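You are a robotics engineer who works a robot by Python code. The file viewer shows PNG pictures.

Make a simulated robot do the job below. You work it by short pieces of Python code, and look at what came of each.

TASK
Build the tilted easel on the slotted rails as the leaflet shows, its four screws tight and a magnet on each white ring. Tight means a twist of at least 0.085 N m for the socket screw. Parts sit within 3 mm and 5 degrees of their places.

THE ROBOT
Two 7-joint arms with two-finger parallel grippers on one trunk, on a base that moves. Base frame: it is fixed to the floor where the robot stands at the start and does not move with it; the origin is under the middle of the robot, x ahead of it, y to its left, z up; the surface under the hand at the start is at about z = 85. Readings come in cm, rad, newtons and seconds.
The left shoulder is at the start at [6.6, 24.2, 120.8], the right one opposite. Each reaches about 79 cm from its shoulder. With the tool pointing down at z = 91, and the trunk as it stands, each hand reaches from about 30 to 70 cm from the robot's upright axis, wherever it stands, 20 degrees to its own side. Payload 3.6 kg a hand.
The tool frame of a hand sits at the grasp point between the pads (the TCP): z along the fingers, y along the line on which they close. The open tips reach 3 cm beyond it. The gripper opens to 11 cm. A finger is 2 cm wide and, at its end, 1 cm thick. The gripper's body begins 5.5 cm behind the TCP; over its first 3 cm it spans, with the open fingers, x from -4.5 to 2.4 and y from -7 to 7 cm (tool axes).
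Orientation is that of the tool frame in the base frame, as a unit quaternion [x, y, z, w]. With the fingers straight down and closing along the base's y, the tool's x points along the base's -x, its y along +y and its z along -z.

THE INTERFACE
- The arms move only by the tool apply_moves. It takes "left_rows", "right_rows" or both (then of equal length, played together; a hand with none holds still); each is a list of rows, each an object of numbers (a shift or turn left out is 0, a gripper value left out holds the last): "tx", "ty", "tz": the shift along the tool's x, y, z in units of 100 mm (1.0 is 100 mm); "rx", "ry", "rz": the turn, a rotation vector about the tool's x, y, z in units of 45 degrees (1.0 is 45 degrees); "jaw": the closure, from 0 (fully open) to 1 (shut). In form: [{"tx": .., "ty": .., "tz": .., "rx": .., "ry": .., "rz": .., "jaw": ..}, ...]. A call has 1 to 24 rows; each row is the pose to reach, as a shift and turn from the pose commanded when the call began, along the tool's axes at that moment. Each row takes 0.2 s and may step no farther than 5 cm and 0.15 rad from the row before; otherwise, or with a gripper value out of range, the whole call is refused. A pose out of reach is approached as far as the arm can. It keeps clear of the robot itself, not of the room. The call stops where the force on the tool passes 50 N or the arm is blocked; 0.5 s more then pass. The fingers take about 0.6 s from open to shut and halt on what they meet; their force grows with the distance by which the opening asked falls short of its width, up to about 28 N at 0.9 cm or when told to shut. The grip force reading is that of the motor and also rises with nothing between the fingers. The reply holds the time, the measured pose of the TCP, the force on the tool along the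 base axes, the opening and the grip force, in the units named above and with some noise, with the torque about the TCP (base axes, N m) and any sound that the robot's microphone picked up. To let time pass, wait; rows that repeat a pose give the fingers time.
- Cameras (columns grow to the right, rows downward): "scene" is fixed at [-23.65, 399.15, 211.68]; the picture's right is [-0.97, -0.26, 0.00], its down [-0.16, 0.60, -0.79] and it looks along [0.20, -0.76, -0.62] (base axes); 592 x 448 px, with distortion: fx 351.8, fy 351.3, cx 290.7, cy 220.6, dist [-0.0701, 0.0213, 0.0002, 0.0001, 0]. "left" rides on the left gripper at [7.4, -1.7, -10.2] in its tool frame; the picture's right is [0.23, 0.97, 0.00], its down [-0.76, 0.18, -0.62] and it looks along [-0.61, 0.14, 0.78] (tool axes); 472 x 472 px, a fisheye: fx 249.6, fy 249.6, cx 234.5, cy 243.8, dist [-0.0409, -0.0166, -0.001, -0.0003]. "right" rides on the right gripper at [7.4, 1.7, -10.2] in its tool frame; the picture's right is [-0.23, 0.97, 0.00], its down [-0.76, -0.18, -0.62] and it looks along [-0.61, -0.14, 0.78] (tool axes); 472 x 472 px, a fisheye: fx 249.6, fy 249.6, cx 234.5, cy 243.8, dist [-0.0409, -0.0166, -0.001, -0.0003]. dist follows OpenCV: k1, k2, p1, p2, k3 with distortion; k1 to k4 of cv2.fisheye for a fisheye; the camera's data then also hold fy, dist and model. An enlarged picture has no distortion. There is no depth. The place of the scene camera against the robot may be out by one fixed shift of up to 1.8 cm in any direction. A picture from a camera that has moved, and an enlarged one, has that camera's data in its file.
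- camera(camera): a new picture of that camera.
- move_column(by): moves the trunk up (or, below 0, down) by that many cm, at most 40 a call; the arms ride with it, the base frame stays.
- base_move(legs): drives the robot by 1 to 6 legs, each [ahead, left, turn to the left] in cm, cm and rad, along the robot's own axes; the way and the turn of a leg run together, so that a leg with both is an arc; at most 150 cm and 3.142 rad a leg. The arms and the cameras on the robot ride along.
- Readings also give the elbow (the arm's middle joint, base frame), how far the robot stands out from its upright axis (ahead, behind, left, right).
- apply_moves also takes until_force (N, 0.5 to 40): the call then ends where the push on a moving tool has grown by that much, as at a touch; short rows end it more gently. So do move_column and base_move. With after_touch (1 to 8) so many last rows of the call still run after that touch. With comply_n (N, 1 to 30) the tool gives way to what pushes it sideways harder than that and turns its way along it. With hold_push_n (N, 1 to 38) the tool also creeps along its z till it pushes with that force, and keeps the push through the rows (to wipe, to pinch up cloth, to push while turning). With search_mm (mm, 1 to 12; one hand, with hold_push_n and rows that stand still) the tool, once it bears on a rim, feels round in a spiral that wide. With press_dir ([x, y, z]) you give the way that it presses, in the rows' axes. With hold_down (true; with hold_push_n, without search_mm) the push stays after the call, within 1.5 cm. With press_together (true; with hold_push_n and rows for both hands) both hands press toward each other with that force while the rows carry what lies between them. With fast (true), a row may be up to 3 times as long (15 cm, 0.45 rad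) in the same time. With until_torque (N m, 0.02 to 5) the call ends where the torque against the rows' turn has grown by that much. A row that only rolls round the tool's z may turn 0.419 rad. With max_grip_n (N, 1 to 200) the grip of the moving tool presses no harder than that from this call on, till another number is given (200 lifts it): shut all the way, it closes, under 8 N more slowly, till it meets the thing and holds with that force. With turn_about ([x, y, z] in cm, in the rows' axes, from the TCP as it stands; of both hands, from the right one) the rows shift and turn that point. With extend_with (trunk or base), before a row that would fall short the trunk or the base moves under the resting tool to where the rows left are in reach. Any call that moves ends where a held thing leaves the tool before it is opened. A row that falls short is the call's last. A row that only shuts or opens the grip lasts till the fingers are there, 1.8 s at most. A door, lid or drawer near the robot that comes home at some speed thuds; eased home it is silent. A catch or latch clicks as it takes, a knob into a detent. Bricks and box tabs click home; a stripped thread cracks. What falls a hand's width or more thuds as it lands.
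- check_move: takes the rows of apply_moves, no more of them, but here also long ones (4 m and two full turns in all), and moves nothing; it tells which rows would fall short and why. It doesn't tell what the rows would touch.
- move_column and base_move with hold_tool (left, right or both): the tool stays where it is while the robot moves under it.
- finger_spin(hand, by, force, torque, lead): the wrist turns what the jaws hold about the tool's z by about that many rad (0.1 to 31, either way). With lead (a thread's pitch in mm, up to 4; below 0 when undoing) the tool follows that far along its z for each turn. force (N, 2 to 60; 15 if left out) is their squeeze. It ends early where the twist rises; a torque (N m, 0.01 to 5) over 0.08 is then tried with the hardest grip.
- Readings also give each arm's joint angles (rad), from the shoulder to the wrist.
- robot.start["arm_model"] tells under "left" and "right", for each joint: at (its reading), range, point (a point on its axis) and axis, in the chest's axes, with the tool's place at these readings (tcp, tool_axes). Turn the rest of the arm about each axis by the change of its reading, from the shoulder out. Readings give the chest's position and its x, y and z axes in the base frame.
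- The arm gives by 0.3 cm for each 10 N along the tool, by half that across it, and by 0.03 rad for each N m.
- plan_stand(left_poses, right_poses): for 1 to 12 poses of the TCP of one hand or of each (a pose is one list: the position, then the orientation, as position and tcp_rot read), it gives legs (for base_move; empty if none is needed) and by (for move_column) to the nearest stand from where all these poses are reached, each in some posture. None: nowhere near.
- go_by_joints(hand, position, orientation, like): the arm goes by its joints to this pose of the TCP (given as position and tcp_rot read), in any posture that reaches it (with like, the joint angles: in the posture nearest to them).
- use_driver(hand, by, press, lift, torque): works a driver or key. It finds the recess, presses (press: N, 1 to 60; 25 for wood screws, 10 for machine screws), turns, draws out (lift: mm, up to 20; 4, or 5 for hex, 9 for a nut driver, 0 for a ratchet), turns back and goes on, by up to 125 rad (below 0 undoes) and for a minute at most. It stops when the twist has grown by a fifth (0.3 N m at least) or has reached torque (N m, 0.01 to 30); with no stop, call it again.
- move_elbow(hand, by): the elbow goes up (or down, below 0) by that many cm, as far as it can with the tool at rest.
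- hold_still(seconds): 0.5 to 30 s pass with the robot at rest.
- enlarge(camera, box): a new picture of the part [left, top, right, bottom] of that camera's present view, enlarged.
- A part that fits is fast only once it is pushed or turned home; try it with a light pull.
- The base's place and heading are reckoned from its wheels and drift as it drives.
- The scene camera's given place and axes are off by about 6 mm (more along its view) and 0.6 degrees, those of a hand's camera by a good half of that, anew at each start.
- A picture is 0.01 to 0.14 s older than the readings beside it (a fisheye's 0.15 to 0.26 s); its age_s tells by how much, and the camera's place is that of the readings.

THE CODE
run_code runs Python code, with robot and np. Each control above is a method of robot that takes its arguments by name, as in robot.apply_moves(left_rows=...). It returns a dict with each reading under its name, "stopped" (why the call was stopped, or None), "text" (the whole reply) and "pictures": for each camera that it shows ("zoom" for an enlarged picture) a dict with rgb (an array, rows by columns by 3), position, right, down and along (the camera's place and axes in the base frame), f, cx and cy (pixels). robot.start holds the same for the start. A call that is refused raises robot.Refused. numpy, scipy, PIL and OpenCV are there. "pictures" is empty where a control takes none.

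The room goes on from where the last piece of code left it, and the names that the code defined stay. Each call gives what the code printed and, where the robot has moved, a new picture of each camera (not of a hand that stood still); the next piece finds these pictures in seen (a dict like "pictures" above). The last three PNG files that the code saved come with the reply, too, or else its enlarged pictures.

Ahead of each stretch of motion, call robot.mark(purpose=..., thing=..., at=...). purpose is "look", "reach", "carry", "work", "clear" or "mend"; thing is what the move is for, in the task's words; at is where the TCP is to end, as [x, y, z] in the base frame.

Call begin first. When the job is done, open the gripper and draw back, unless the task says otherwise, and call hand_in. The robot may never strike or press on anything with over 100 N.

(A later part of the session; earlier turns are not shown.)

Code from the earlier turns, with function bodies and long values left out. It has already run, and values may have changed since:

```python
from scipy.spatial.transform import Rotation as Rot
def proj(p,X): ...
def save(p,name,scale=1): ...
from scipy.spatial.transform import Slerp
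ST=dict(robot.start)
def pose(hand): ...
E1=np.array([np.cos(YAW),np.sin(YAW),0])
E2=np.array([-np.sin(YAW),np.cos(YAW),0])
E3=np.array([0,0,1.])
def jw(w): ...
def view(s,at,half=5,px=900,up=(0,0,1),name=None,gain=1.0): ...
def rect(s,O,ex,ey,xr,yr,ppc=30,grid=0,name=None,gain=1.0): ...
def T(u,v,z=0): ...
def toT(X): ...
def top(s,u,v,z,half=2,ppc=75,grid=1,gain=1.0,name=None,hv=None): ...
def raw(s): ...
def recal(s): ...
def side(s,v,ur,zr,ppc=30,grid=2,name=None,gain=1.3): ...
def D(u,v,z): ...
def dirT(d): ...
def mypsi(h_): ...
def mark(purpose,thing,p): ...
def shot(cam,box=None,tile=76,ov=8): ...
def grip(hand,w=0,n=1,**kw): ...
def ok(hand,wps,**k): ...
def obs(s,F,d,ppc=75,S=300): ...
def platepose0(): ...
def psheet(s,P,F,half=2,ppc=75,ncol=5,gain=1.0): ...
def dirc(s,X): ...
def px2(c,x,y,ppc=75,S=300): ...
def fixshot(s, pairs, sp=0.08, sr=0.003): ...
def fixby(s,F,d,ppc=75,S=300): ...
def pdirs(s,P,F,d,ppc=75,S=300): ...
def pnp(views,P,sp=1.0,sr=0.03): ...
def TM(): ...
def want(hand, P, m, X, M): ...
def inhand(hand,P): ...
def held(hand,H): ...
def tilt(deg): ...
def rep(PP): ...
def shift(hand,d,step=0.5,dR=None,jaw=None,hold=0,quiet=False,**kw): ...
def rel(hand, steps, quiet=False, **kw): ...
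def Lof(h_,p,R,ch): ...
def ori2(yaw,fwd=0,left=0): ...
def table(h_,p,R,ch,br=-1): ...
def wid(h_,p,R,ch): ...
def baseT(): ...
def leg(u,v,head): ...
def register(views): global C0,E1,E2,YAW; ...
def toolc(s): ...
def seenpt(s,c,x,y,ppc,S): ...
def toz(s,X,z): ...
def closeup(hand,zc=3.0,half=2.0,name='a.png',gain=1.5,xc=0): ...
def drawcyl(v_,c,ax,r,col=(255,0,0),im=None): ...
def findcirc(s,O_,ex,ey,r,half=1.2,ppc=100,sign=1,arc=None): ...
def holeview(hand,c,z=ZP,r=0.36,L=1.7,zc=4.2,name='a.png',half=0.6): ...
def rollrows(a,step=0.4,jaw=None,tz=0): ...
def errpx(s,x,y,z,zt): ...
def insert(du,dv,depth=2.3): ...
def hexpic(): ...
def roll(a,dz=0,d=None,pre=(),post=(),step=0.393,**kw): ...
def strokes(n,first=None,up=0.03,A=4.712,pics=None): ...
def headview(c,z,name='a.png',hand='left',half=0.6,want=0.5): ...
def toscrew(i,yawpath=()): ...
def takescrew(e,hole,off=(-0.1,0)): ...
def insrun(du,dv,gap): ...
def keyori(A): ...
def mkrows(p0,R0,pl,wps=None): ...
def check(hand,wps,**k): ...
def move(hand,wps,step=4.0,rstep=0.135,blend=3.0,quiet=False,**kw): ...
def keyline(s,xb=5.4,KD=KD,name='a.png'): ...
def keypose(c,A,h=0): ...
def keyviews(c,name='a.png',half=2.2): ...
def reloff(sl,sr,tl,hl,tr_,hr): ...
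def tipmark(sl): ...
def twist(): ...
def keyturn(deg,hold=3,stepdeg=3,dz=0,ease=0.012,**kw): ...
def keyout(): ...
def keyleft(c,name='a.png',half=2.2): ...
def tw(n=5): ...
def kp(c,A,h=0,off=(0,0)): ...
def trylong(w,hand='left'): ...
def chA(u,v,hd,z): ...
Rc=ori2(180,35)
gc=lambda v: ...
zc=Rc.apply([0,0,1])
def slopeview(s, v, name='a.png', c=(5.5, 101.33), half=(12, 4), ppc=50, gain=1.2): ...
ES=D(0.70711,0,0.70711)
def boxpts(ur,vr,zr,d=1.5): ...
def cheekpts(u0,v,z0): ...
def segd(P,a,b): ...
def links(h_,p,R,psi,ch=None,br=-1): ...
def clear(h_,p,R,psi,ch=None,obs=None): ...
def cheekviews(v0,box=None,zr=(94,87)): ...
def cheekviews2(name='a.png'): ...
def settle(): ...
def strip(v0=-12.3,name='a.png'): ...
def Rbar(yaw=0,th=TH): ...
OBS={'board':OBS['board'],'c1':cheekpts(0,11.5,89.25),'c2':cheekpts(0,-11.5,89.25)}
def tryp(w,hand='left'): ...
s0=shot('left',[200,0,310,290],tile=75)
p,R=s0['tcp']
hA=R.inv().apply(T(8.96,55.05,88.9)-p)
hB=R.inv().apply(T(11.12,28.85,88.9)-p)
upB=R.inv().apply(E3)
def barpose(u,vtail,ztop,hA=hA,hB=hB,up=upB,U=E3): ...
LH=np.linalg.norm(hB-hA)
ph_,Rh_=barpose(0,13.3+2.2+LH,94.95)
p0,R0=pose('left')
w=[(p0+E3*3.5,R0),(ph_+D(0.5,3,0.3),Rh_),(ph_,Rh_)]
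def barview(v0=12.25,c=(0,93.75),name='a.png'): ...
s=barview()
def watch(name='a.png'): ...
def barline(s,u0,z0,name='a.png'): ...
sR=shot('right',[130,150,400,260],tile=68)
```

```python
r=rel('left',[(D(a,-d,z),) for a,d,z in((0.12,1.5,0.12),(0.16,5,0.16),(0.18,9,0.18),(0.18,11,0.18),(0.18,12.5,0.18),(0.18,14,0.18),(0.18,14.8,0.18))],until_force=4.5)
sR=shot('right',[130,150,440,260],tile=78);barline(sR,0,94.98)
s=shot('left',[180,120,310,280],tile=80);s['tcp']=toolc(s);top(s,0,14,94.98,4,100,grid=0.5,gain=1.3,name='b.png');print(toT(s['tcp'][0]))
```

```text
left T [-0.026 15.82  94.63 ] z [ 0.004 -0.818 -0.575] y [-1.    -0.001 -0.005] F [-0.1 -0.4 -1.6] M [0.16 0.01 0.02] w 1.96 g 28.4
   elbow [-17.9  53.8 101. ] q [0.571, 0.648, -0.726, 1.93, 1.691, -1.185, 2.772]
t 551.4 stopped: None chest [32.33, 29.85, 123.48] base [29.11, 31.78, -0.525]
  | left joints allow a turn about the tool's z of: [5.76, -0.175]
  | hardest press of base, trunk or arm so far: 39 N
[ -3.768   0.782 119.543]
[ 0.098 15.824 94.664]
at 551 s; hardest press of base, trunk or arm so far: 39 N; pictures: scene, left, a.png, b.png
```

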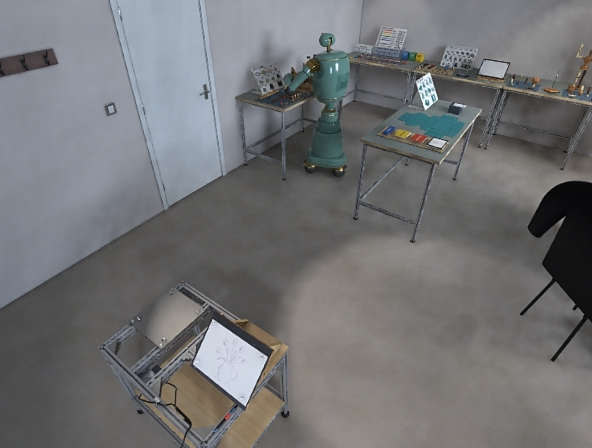

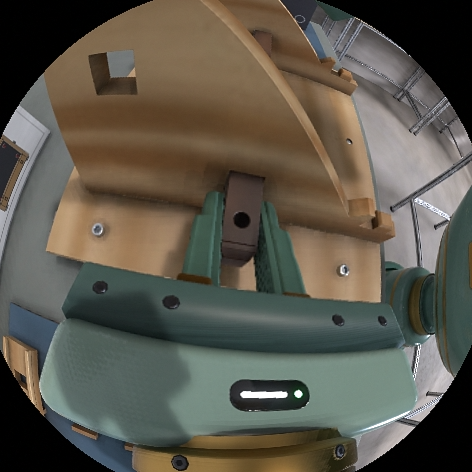

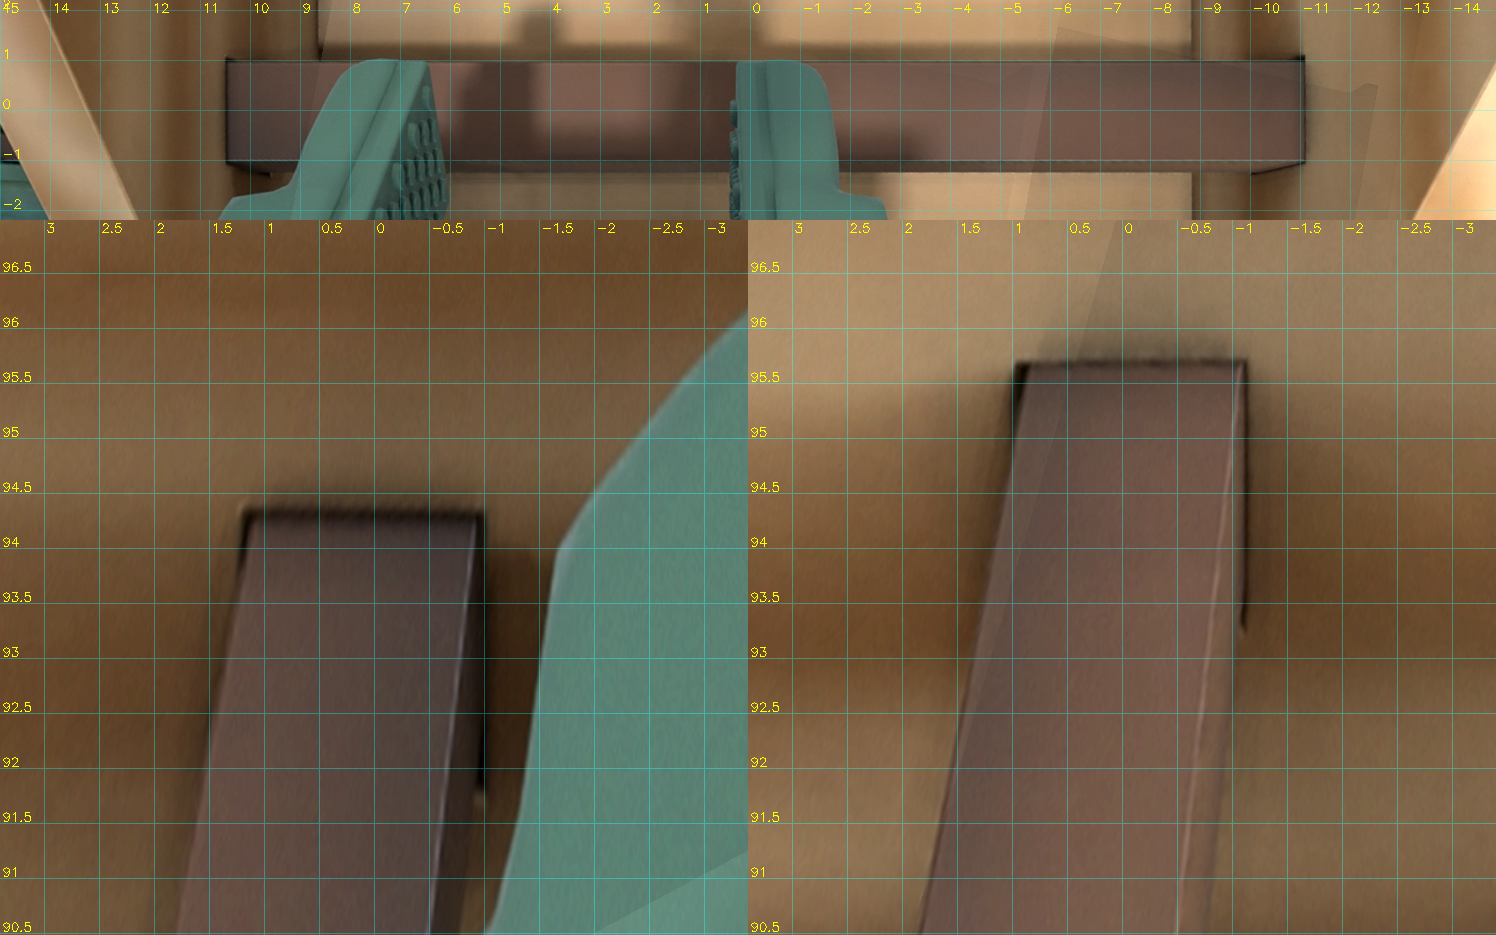

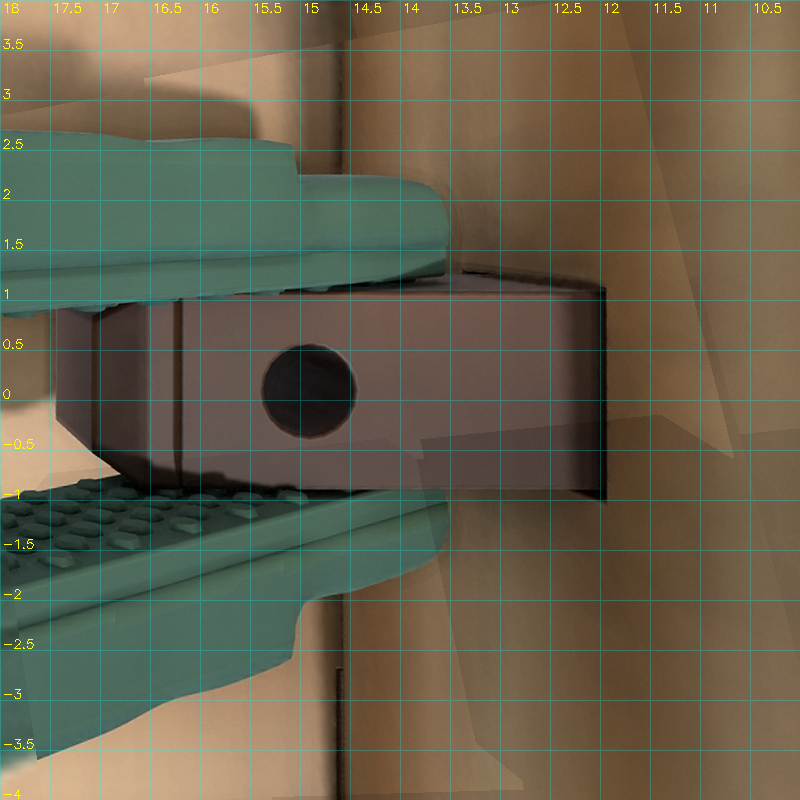

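```python
r=rel('left',[(D(0,0,0),None,jw(2.7)),(D(0,0.2,0),None,jw(2.7)),(D(0,1.1,-0.03),None,jw(2.7)),(D(0,1.65,-0.05),None,jw(2.7)),(D(0,1.65,-0.05),None,jw(2.7))],quiet=True)
grip('left',0)
r=rel('left',[(D(0,-d,0),) for d in(0.6,1.3,1.9,1.9,1.9)],until_force=6)
def endview(name='b.png',u=0,z=94.95):
    s=shot('left',[180,120,310,280],tile=80);s['tcp']=toolc(s);top(s,u,13.5,z,3,140,grid=0.5,gain=1.3,name=name);print(toT(s['tcp'][0]));return s
s=endview()
```

```text
left T [ 0.047 17.377 94.79 ] z [ 0.002 -0.817 -0.576] y [-1.    -0.    -0.003] F [-0.8  0.7  0.6] M [-0.01  0.05 -0.02] w 1.96 g 27.4
   elbow [-18.   55.1 101.3] q [0.555, 0.691, -0.707, 1.943, 1.731, -1.182, 2.742]
t 553.6 stopped: None chest [32.32, 29.85, 123.48] base [29.11, 31.78, -0.525]
  | left joints allow a turn about the tool's z of: [5.76, -0.175]
  | hardest press of base, trunk or arm so far: 39 N
left T [ 0.038 15.567 94.69 ] z [ 0.005 -0.817 -0.577] y [-1.    -0.003 -0.003] F [ 0.7 -0.1  1.5] M [0.03 0.02 0.01] w 1.97 g 27.8
   elbow [-17.6  53.8 100.7] q [0.583, 0.642, -0.738, 1.929, 1.684, -1.182, 2.782]
t 555.0 stopped: None chest [32.32, 29.86, 123.48] base [29.11, 31.78, -0.525]
  | left joints allow a turn about the tool's z of: [5.76, -0.175]
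  | hardest press of base, trunk or arm so far: 39 N
[ 0.046 15.572 94.745]
at 555 s; hardest press of base, trunk or arm so far: 39 N; pictures: scene, left, b.png
```

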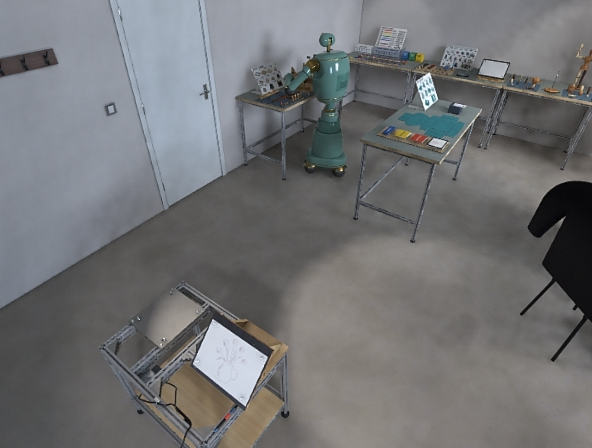

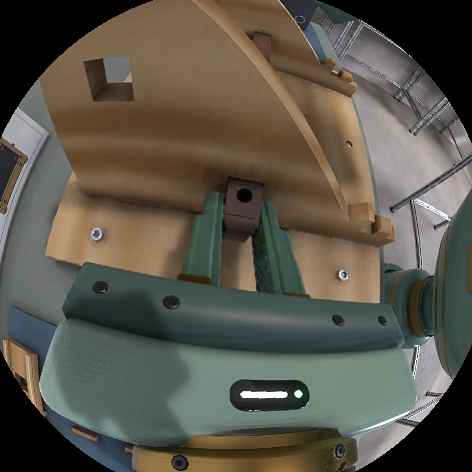

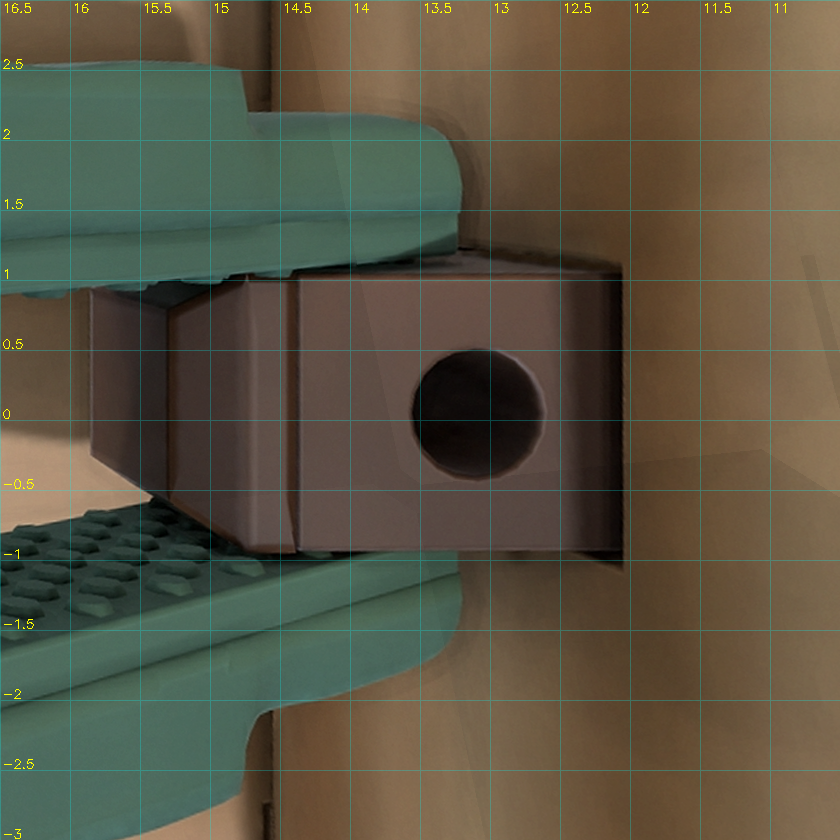

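```python
p0,R0=pose('left');RA=Rbar(0.4);za=RA.apply([0,0,1]);gA=T(0.55,57.4,88.3)
w=[(p0+D(0,3.5,1.0),R0,jw(3.6)),(T(0.4,45,96.5),RA),(gA-za*3+E3*3,RA,jw(3.8))]
RA1=Rot.from_rotvec(-E2*np.pi/2)*Rbar()
tailA=[(gA,RA),(gA+E3*4,RA),(T(3,50,98),Rot.from_rotvec(-E2*np.radians(50))*Rbar()),(T(5.4,43,101.3),RA1),(T(5.4,15.5,101.3),RA1)]
tryp(w+tailA)
mark('clear','lower bar',w[0][0]);grip('left',3.0)
mark('reach','lying dark bar',gA);move('left',w);settle();print(mypsi('left'))
sL=shot('left',[170,0,330,290],tile=75);sL['tcp']=toolc(sL);print(toT(sL['tcp'][0]),toT(sL['position']))
im=top(sL,0.7,44,87.55,5,42,grid=1,gain=1.3,hv=17);save(im,'a.png')
```

```text
32 every row is in reach 
left T [ 0.072 15.505 94.67 ] z [ 0.004 -0.818 -0.576] y [-1.    -0.003 -0.002] F [ 0.1  0.3 -1.2] M [-0.03  0.01  0.02] w 2.97 g 0.0
   elbow [-17.7  53.8 100.8] q [0.583, 0.642, -0.738, 1.927, 1.684, -1.183, 2.782]
t 555.5 stopped: None chest [32.32, 29.85, 123.48] base [29.11, 31.78, -0.525]
  | left joints allow a turn about the tool's z of: [5.76, -0.175]
  | hardest press of base, trunk or arm so far: 39 N
left T [ 0.652 59.962 92.93 ] z [ 0.003 -0.823 -0.568] y [-1.    -0.003 -0.001] F [ 0.8 -0.1  0.3] M [ 0.01  0.01 -0.02] w 3.81 g 0.1
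   elbow [-26.1  66.9 111.1] q [0.124, 1.18, -0.086, 1.129, 2.822, -1.974, 1.913]
t 558.6 stopped: None chest [32.39, 29.93, 123.34] base [29.11, 31.78, -0.525]
  | left joints allow a turn about the tool's z of: [5.585, -1.047]
  | hardest press of base, trunk or arm so far: 39 N
75.0
[ 0.64  60.109 92.872] [  2.675  64.388 105.22 ]
at 559 s; hardest press of base, trunk or arm so far: 39 N; pictures: scene, left, a.png
```

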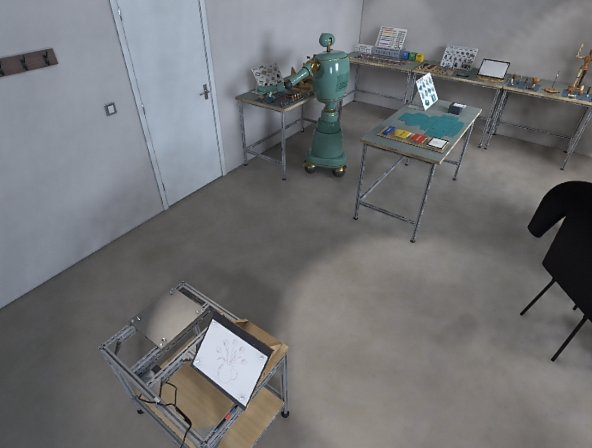

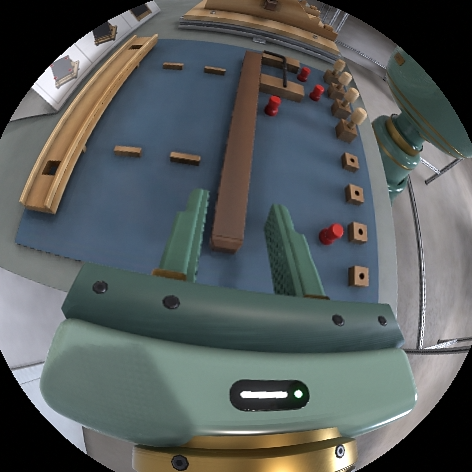

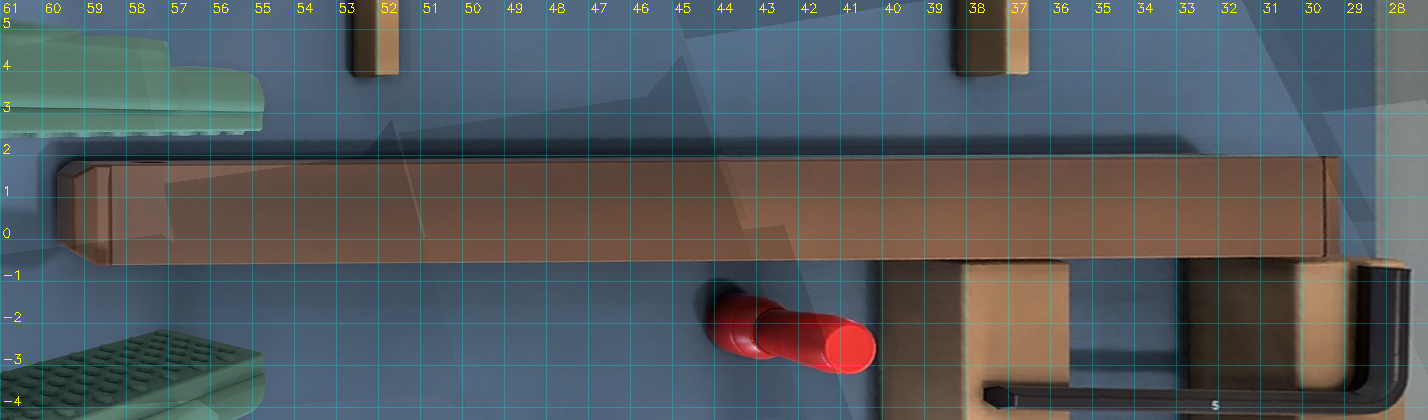

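```python
p0,R0=pose('left');gA=T(0.59,57.6,88.22);pt=p0+gA-sL['tcp'][0]
move('left',[(pt+E3*1.0+D(0,0.3,0),RA,jw(3.6)),(pt,RA,jw(3.6))],step=2.5,quiet=True)
grip('left',0)
s0=shot('left',[200,0,310,290],tile=75);s0['tcp']=toolc(s0);print(toT(s0['tcp'][0]),toT(s0['position']))
a=top(s0,0.7,44,87.55,2.5,45,grid=1,gain=1.3,hv=16)
mark('carry','lying dark bar',T(5.4,15.5,101.3))
r=rel('left',[(D(u,0,z),) for u,z in((0.1,0.6),(0.25,1.6),(0.4,3.0),(0.4,3.0),(0.4,3.0))]);print(ST['left_mean force'])
s1=shot('left',[200,0,310,290],tile=75);s1['tcp']=toolc(s1);print(toT(s1['tcp'][0]))
b=top(s1,0.7,44,87.55+s1['tcp'][0][2]-s0['tcp'][0][2],2.5,45,grid=1,gain=1.3,hv=16);save(np.vstack([a,b]),'a.png')
```

```text
left T [ 0.548 57.442 88.39 ] z [ 0.002 -0.818 -0.575] y [-1.    -0.004  0.002] F [-1.2  0.4  1.2] M [ 0.13  0.04 -0.02] w 2.37 g 27.9
   elbow [-26.   65.3 108.3] q [0.152, 1.077, -0.129, 1.124, 2.686, -1.888, 1.857]
t 560.9 stopped: None chest [32.37, 29.94, 123.35] base [29.11, 31.78, -0.525]
  | left joints allow a turn about the tool's z of: [5.585, -1.222]
  | hardest press of base, trunk or arm so far: 39 N
[ 0.697 57.287 88.404] [  2.765  61.467 100.78 ]
left T [ 1.041 57.383 91.42 ] z [ 0.005 -0.816 -0.578] y [-1.    -0.005 -0.002] F [ 0.4 -0.3 -0.7] M [ 0.19 -0.05 -0.01] w 2.38 g 27.0
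   elbow [-25.9  66.2 110. ] q [0.119, 1.143, -0.103, 1.201, 2.735, -1.869, 1.902]
t 562.2 stopped: None chest [32.38, 29.94, 123.35] base [29.11, 31.78, -0.525]
  | left joints allow a turn about the tool's z of: [5.585, -1.222]
  | hardest press of base, trunk or arm so far: 39 N
[0.17, 0.16, -0.55]
[ 1.047 57.43  91.439]
at 562 s; hardest press of base, trunk or arm so far: 39 N; pictures: scene, left, a.png
```

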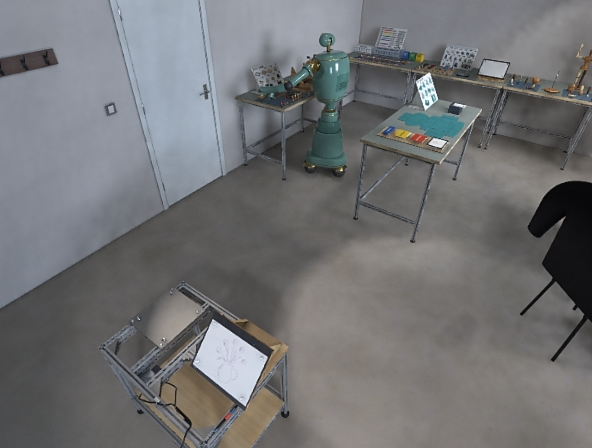

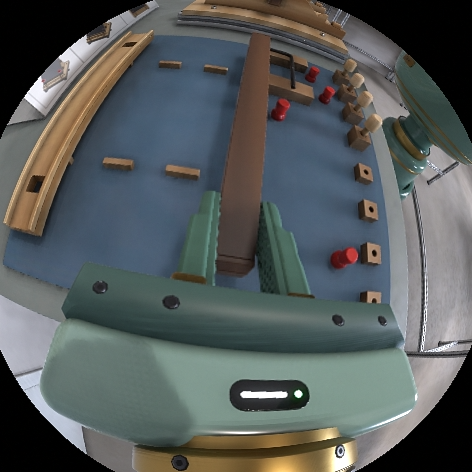

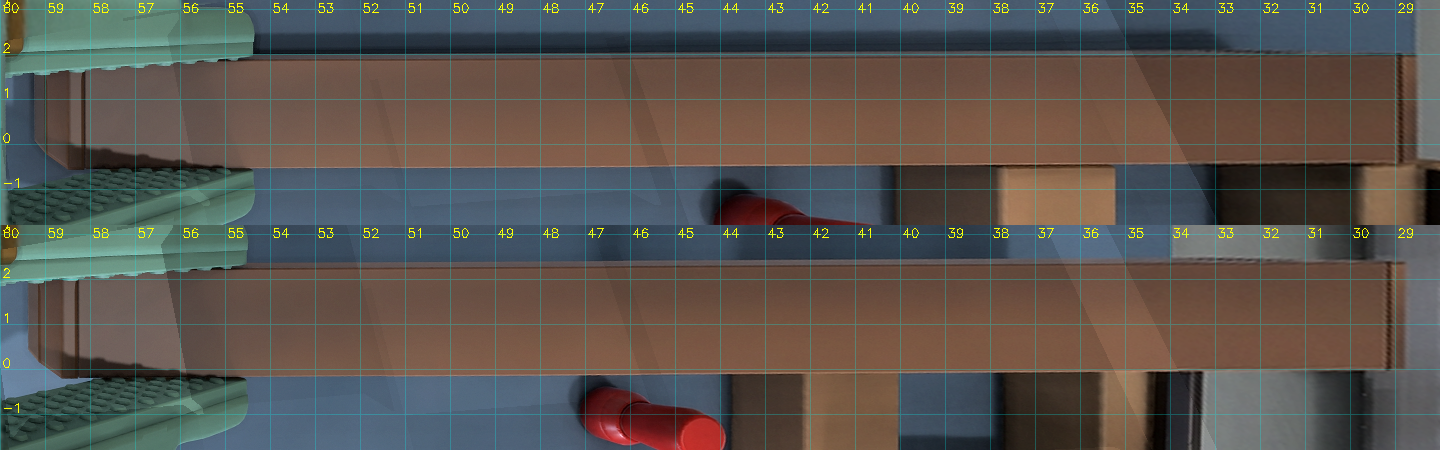

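```python
p,R=s0['tcp'];aA=R.inv().apply(T(0.68,58.17,87.69)-p);aB=R.inv().apply(T(0.81,29.27,87.69)-p);upA=R.inv().apply(E3)
ph_,Rh_=barpose(6.03,43.1,101.3,aA,aB,upA,-E1);print(toT(ph_),dirT(Rh_.apply([0,1,0])))
p0,R0=pose('left');Rm=Slerp([0,1],Rot.concatenate([R0,Rh_]))
w=[(T(2,55,95.5),Rm(0.15)),(T(4.6,47,100.6),Rm(0.85)),(ph_,Rh_)];tryp(w+[(ph_-E2*27,Rh_)])
move('left',w,step=3.5);settle();print(mypsi('left'))
s=barview(c=(7.05,101.3));side(s,12.25,(10.5,2.5),(105,97.5),110,0.5,'a.png')
```

```text
[  5.316  42.217 101.313] [-0.003  0.001 -1.   ]
20 every row is in reach 
left T [  5.112  42.286 101.44 ] z [ 0.574 -0.819 -0.002] y [-0.008 -0.003 -1.   ] F [-0.4 -0.5  0. ] M [ 0.11 -0.    0.  ] w 2.38 g 28.3
   elbow [-33.2  50.6  94. ] q [-0.007, 0.333, 0.522, 1.873, 2.204, -1.422, 0.789]
t 565.3 stopped: None chest [32.38, 29.98, 123.47] base [29.11, 31.78, -0.525]
  | left joints allow a turn about the tool's z of: [4.538, -2.967]
  | hardest press of base, trunk or arm so far: 39 N
20.0
[260.908  35.906] [  5.268  42.225 101.336] [ -7.082  46.43  103.504]
at 566 s; hardest press of base, trunk or arm so far: 39 N; pictures: scene, left, a.png
```

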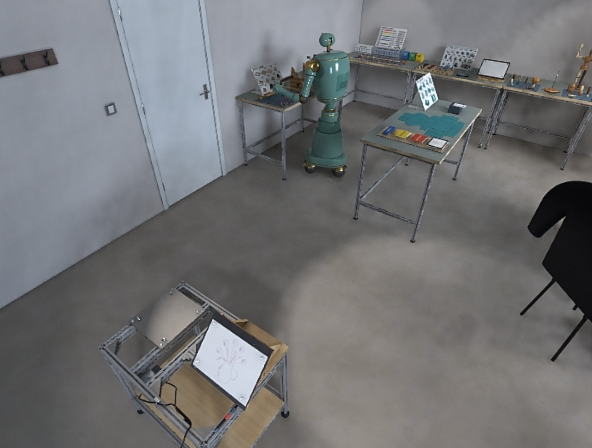

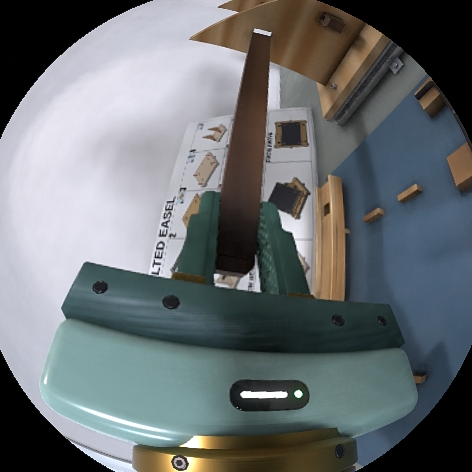

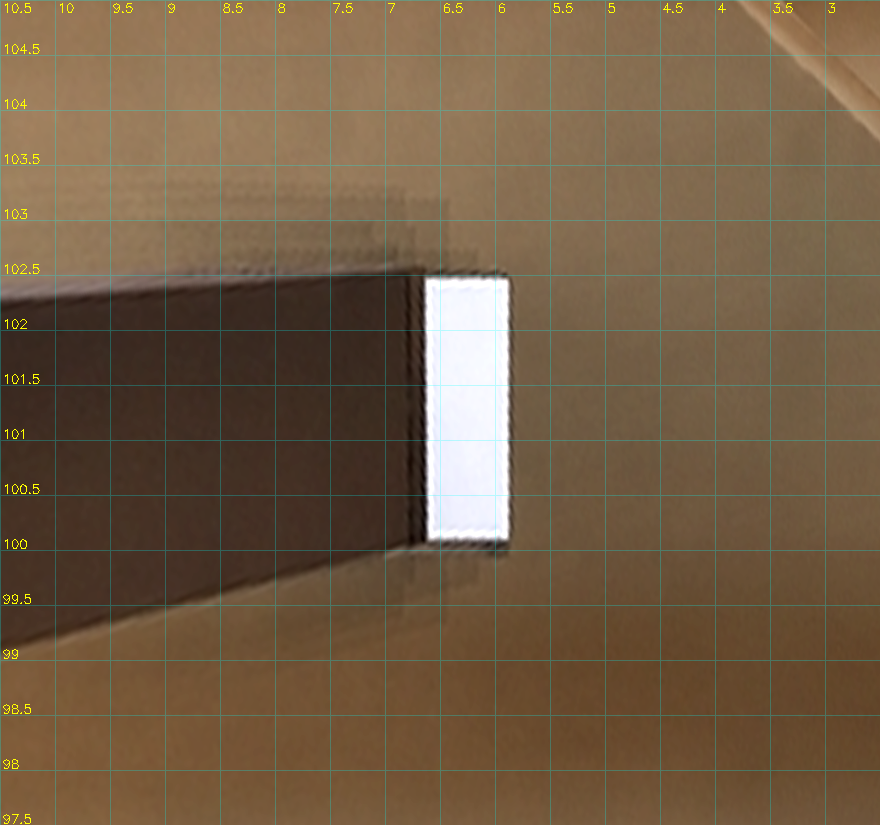

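```python
OBS['pegs']=boxpts((-13.7,-11.9),(26.5,42),(89,91),1.0);OBS['edge']=boxpts((-20.2,-20),(10,60),(84,85),2)
p0,R0=pose('left')
for dv in(0,14,27):
    for psi in(10,20,30,40,50): 
        c=clear('left',p0-E2*dv,R0,psi,obs={k:OBS[k] for k in('pegs','edge')});print(dv,psi,c[0],c[1],{k:[float(x) for x in v] for k,v in c[2].items()},links('left',p0-E2*dv,R0,psi)[2][4:].round(1))
```

```text
0 10 [-31.  48.  93.] 0.63 {'pegs': [18.8, 13.4, 17.6], 'edge': [14.0, 11.3, 21.8]} [ 2.2 -1.6  0.9]
0 20 [-33.  51.  94.] 0.64 {'pegs': [21.5, 15.3, 17.6], 'edge': [15.8, 12.3, 21.8]} [ 2.2 -1.4  0.8]
0 30 [-34.  54.  96.] 0.59 {'pegs': [24.2, 17.0, 17.6], 'edge': [17.6, 13.4, 21.8]} [ 2.3 -1.2  0.7]
0 40 [-34.  58.  98.] 0.51 {'pegs': [26.7, 18.4, 17.6], 'edge': [19.3, 14.7, 21.8]} [ 2.4 -1.1  0.6]
0 50 [-35.  61. 101.] 0.39 {'pegs': [28.9, 19.4, 17.6], 'edge': [21.2, 16.0, 21.8]} [ 2.5 -0.9  0.4]
14 10 [-33.  45.  92.] 0.45 {'pegs': [19.7, 7.8, 12.3], 'edge': [15.0, 11.1, 21.8]} [ 1.8 -1.2  0.8]
14 20 [-33.  49.  93.] 0.45 {'pegs': [20.6, 8.6, 12.3], 'edge': [15.4, 11.8, 21.8]} [ 1.8 -1.   0.8]
14 30 [-33.  52.  95.] 0.45 {'pegs': [21.9, 9.6, 12.3], 'edge': [15.9, 12.6, 21.8]} [ 1.8 -0.8  0.7]
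14 40 [-32.  56.  97.] 0.45 {'pegs': [23.5, 10.6, 12.3], 'edge': [16.5, 13.8, 21.8]} [ 1.9 -0.6  0.7]
14 50 [-30.  59.  99.] 0.45 {'pegs': [25.1, 11.3, 12.3], 'edge': [17.6, 15.2, 21.8]} [ 2.  -0.4  0.6]
27 10 [-31.  42.  92.] 0.48 {'pegs': [17.1, 7.1, 12.2], 'edge': [12.8, 10.5, 21.8]} [ 1.3 -0.8  1. ]
27 20 [-29.  46.  93.] 0.48 {'pegs': [15.9, 7.2, 12.2], 'edge': [11.9, 10.6, 21.8]} [ 1.2 -0.6  1. ]
27 30 [-27.  49.  94.] 0.48 {'pegs': [15.5, 7.5, 12.2], 'edge': [11.6, 11.1, 21.8]} [ 1.1 -0.5  1.2]
27 40 [-25.  52.  96.] 0.48 {'pegs': [15.8, 8.0, 12.2], 'edge': [12.2, 12.1, 21.8]} [ 0.9 -0.3  1.4]
27 50 [-22.  55.  99.] 0.48 {'pegs': [16.9, 9.1, 12.2], 'edge': [13.8, 13.8, 21.8]} [ 0.4 -0.2  2. ]
at 566 s; hardest press of base, trunk or arm so far: 39 N; pictures: none, as the robot has not moved
```

```python
mark('work','upper dark bar',T(5.3,15.5,101.3))
r=rel('left',[(D(0,-d,-0.14),) for d in(0.6,1.5,3,5,7.5,10,12.5)],until_force=3.5)
sR=shot('right',[100,60,400,190],tile=75);barline(sR,7,102.45)
```

```text
left T [  5.377  29.929 101.2  ] z [ 0.575 -0.818  0.001] y [-0.001 -0.002 -1.   ] F [-0.2  0.6  0. ] M [ 0.01 -0.02  0.01] w 2.38 g 27.8
   elbow [-32.8  43.1  92.2] q [0.028, 0.105, 0.295, 2.033, 1.817, -1.264, 0.827]
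t 571.2 stopped: None chest [32.39, 29.95, 123.46] base [29.11, 31.78, -0.525]
  | left joints allow a turn about the tool's z of: [2.618, -2.269]
  | hardest press of base, trunk or arm so far: 39 N
[ -3.778   0.779 119.543]
at 571 s; hardest press of base, trunk or arm so far: 39 N; pictures: scene, left, a.png
```

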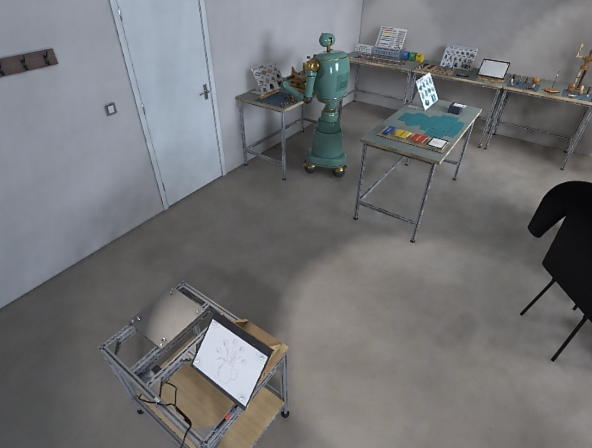

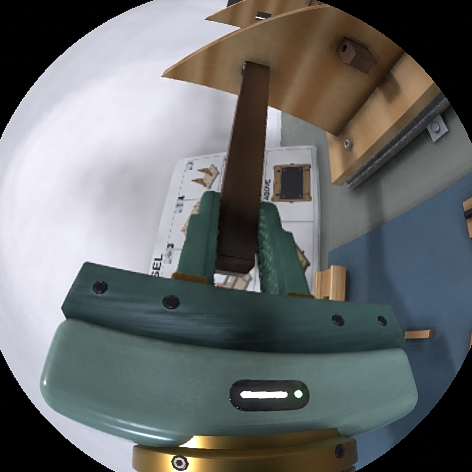

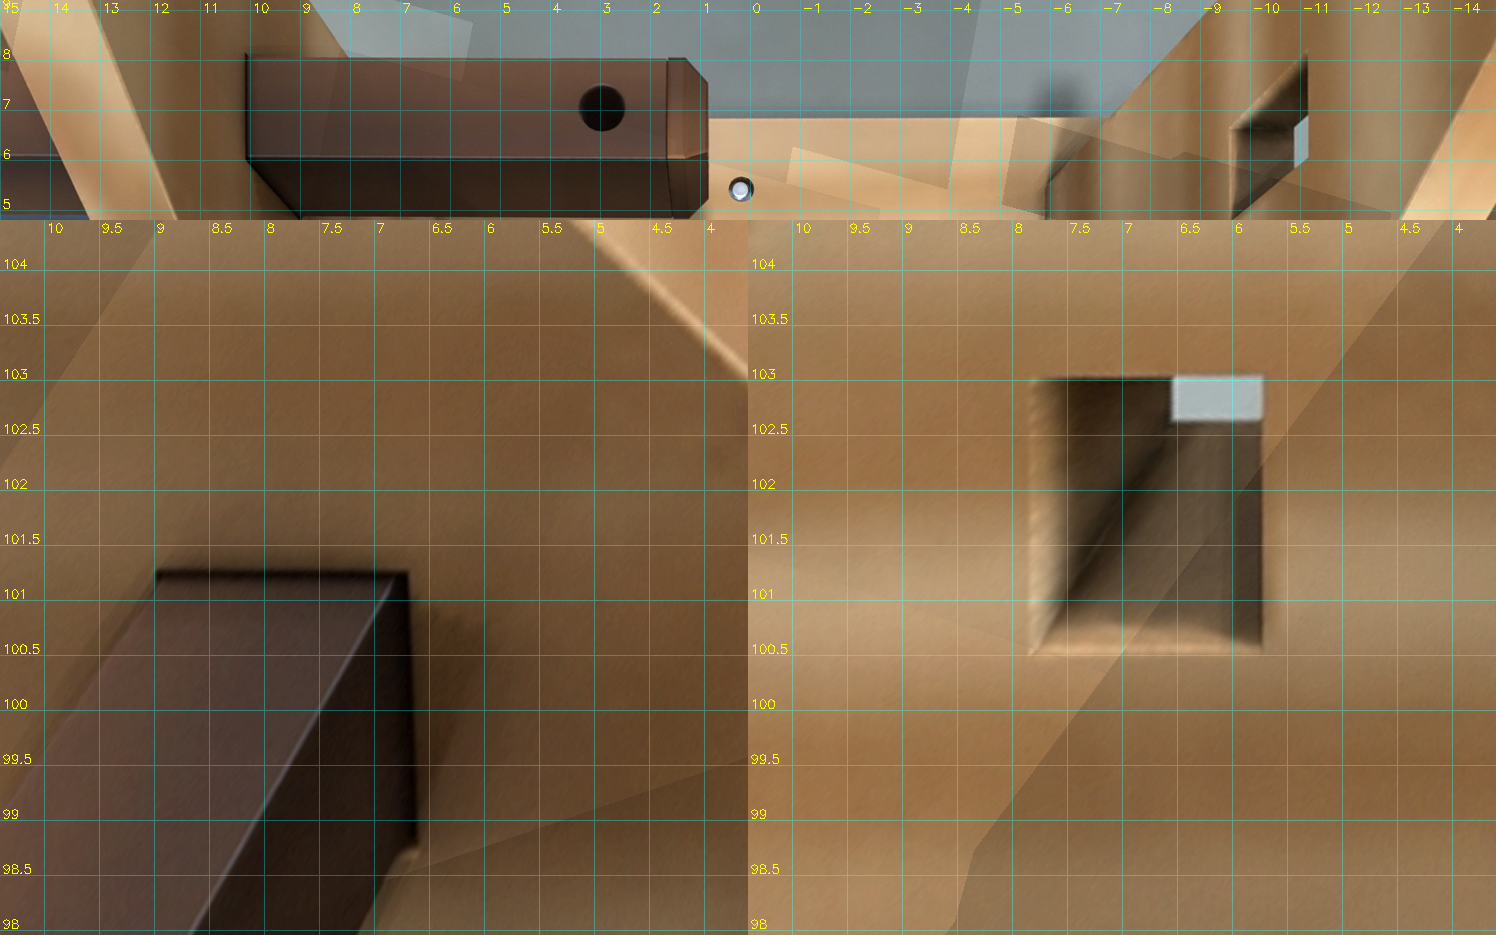

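```python
r=rel('left',[(D(0,-d,z),) for d,z in((1.5,0.1),(5,0.12),(9,0.12),(11,0.12),(12.5,0.12),(13.6,0.12),(14.1,0.12))],until_force=4)
sR=shot('right',[100,60,400,190],tile=75);barline(sR,7,102.45)
s=shot('left',[180,120,310,280],tile=80);s['tcp']=toolc(s);print(toT(s['tcp'][0]),toT(s['position']))
rect(s,T(6.03,0,0),E2,E3,(18,10),(104,98.5),ppc=110,grid=0.5,name='b.png',gain=2.0)
```

```text
left T [  5.395  29.316 101.19 ] z [ 0.578 -0.816  0.004] y [ 0.001 -0.004 -1.   ] F [0.7 1.3 0.7] M [-0.07 -0.01  0.  ] w 2.38 g 28.0
   elbow [-33.1  42.8  92. ] q [0.028, 0.096, 0.284, 2.037, 1.805, -1.253, 0.824]
t 572.3 stopped: stopped in row 1 (left hand): the force on the tool changed by as much as was asked; the commanded pose now lies on the row's line, as far along as the tool got chest [32.38, 29.98, 123.46] base [29.11, 31.78, -0.527]
  | left joints allow a turn about the tool's z of: [2.618, -2.269]
  | hardest press of base, trunk or arm so far: 39 N
  | stopped in row 1 (left hand): the force on the tool changed by as much as was asked; the commanded pose now lies on the row's line, as far along as the tool got
[ -3.76    0.817 119.472]
[  5.392  29.368 101.151] [ -6.993  33.537 103.19 ]
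at 572 s; hardest press of base, trunk or arm so far: 39 N; pictures: scene, left, a.png, b.png
```

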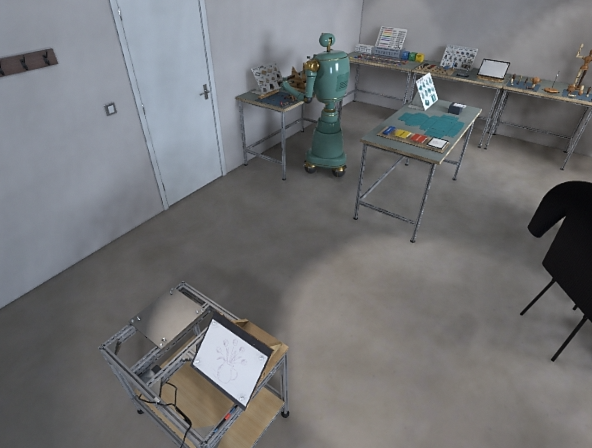

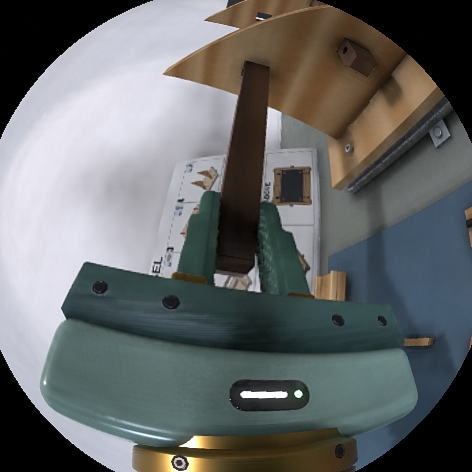

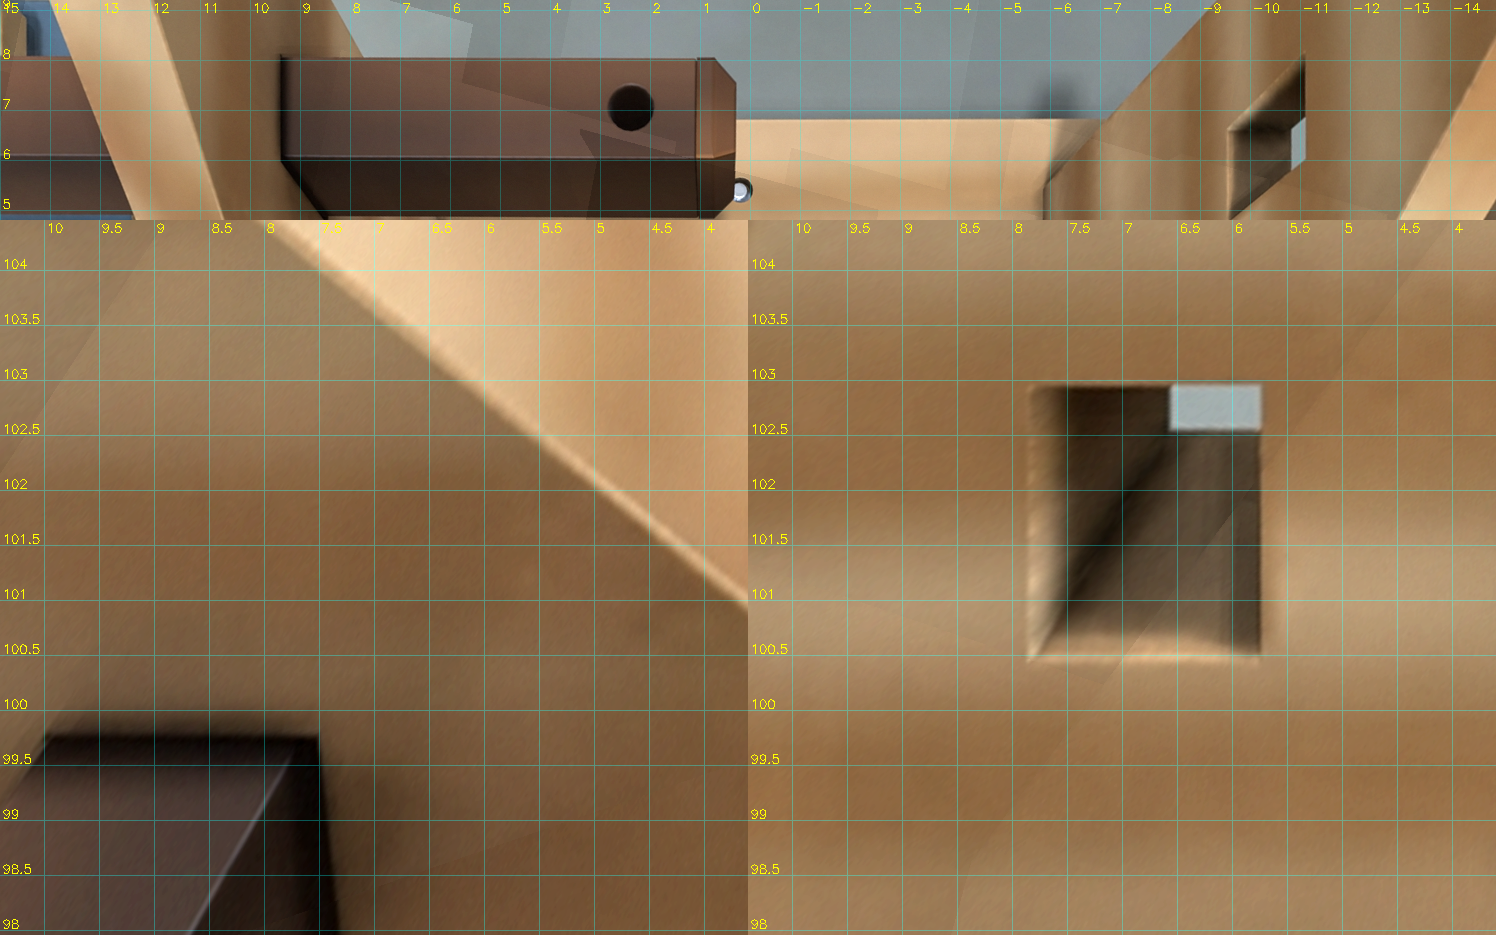

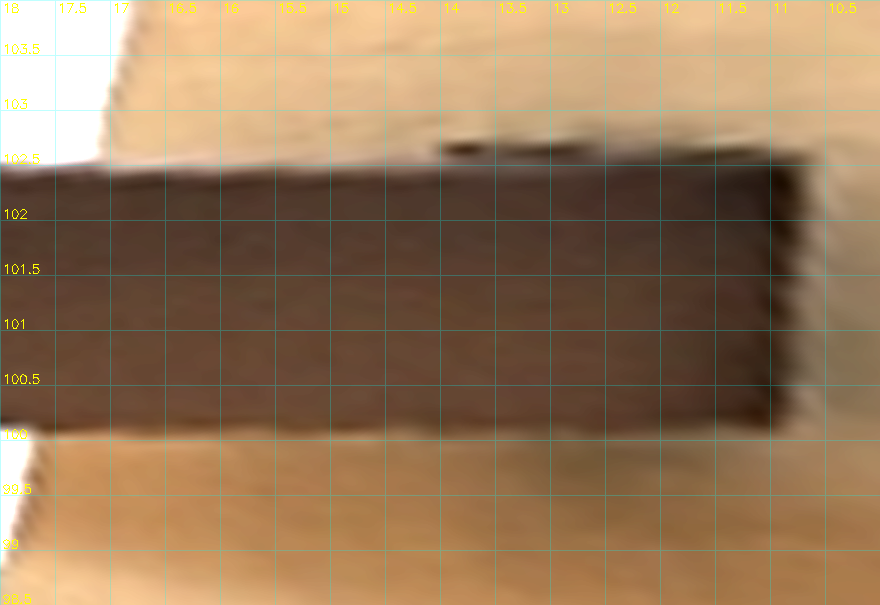

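```python
mark('mend','left cheek',pose('left')[0]+E2*1.1)
r=rel('left',[(D(0,d,z),) for d,z in((0.4,0.03),(0.8,0.08),(1.15,0.1),(1.15,0.1))])
gH=T(7.9,11.3,107.7);w=[(T(0,6,111),Rc),(gH-zc*6,Rc)];tryp(w+[(gH,Rc)],'right')
mark('reach','left cheek (to steady it)',gH);move('right',w);settle()
s=shot('right',[150,60,360,300],tile=105);s['tcp']=toolc(s);print(toT(s['tcp'][0]),toT(s['position']))
im=rect(s,T(7.9,0,89.25+7.9+11.93),E2,ES,(15,8),(5,-12),ppc=50,grid=1,name='a.png',gain=1.2)
```

```text
left T [  5.378  30.517 101.33 ] z [ 0.574 -0.819 -0.006] y [-0.008  0.002 -1.   ] F [-0.1  0.3 -0.5] M [-0.    0.03 -0.02] w 2.38 g 27.9
   elbow [-33.2  43.9  92.4] q [0.023, 0.131, 0.302, 2.035, 1.834, -1.26, 0.836]
t 573.2 stopped: None chest [32.39, 29.96, 123.45] base [29.11, 31.78, -0.527]
  | left joints allow a turn about the tool's z of: [2.618, -3.316]
  | hardest press of base, trunk or arm so far: 39 N
6 every row is in reach 
right T [  4.562  11.442 112.7  ] z [ 0.574 -0.002 -0.819] y [-0.001 -1.     0.001] F [ 0.6  0.3 -0.4] M [-0.03 -0.    0.  ] w 3.46 g 0.1
   elbow [-11.9 -17.  125.3] q [1.742, 0.195, -1.475, 1.838, 1.684, -1.946, -1.058]
t 574.7 stopped: None chest [32.39, 29.95, 123.45] base [29.11, 31.78, -0.525]
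  | right joints allow a turn about the tool's z of: [4.014, -1.92]
  | hardest press of base, trunk or arm so far: 39 N
[  4.604  11.365 112.63 ] [  5.017   9.836 125.47 ]
at 575 s; hardest press of base, trunk or arm so far: 39 N; pictures: scene, right, left, a.png
```

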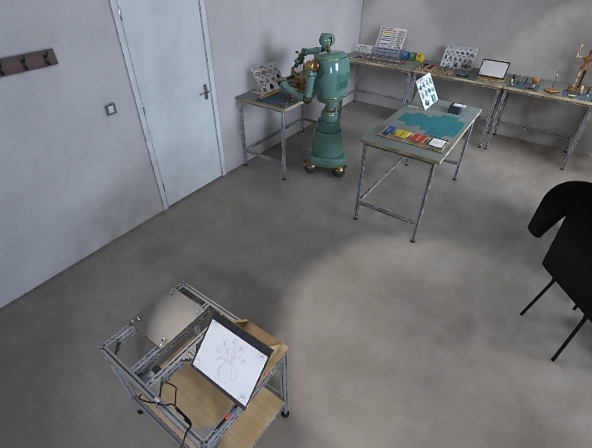

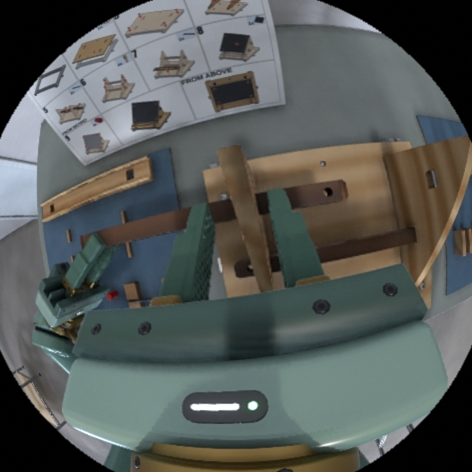

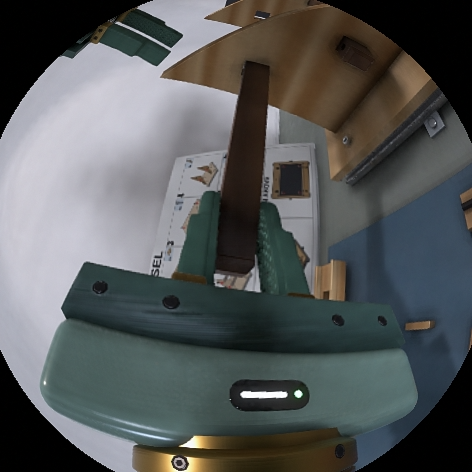

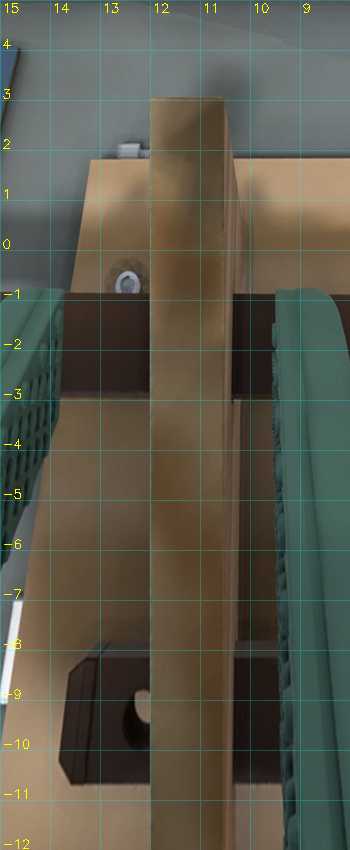

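```python
d=T(7.9,11.26,107.7)-s['tcp'][0]
rel('right',[(d*f,) for f in(0.3,0.7,1.0,1.0)],quiet=True);grip('right',0)
mark('work','upper dark bar',T(5.3,15.5,101.3))
r=rel('left',[(D(0,-d,z),) for d,z in((1.0,0.05),(4,0.08),(7.5,0.08),(10.5,0.08),(11.7,0.08))],until_force=5)
sR=shot('right',[330,90,472,280],tile=72)
def rview(sR,name='a.png'):
    a=top(sR,7,-4,102.45,2.2,70,grid=1,gain=1.5,hv=10);b=side(sR,-11.0,(12,2),(106,97),100,0.5);save(np.vstack([a,np.hstack([b,np.zeros((b.shape[0],a.shape[1]-b.shape[1],3),np.uint8)])]),name);print(toT(sR['position']))
rview(sR)
```

```text
right T [  7.871  11.316 107.52 ] z [ 0.574  0.001 -0.819] y [ 0.001 -1.     0.   ] F [ 0.4  0.6 -1. ] M [ 0.17 -0.06  0.09] w 1.5 g 28.0
   elbow [-11.8 -16.6 121.2] q [1.607, 0.18, -1.499, 1.723, 1.487, -1.829, -1.197]
t 576.8 stopped: None chest [32.42, 29.97, 123.45] base [29.11, 31.78, -0.525]
  | right joints allow a turn about the tool's z of: [4.189, -1.745]
  | hardest press of base, trunk or arm so far: 39 N
left T [  5.356  18.661 101.34 ] z [ 0.575 -0.818 -0.004] y [-0.003  0.003 -1.   ] F [-0.8  1.2 -1.2] M [ 0.16  0.03 -0.03] w 2.38 g 28.2
   elbow [-33.   36.3  91.9] q [0.061, -0.082, 0.052, 2.051, 1.456, -1.121, 0.84]
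t 581.9 stopped: None chest [32.39, 29.94, 123.49] base [29.11, 31.78, -0.525]
  | left joints allow a turn about the tool's z of: [6.283, -0.349]
  | hardest press of base, trunk or arm so far: 39 N
[  8.13    9.549 120.321]
at 582 s; hardest press of base, trunk or arm so far: 39 N; pictures: scene, right, left, a.png
```

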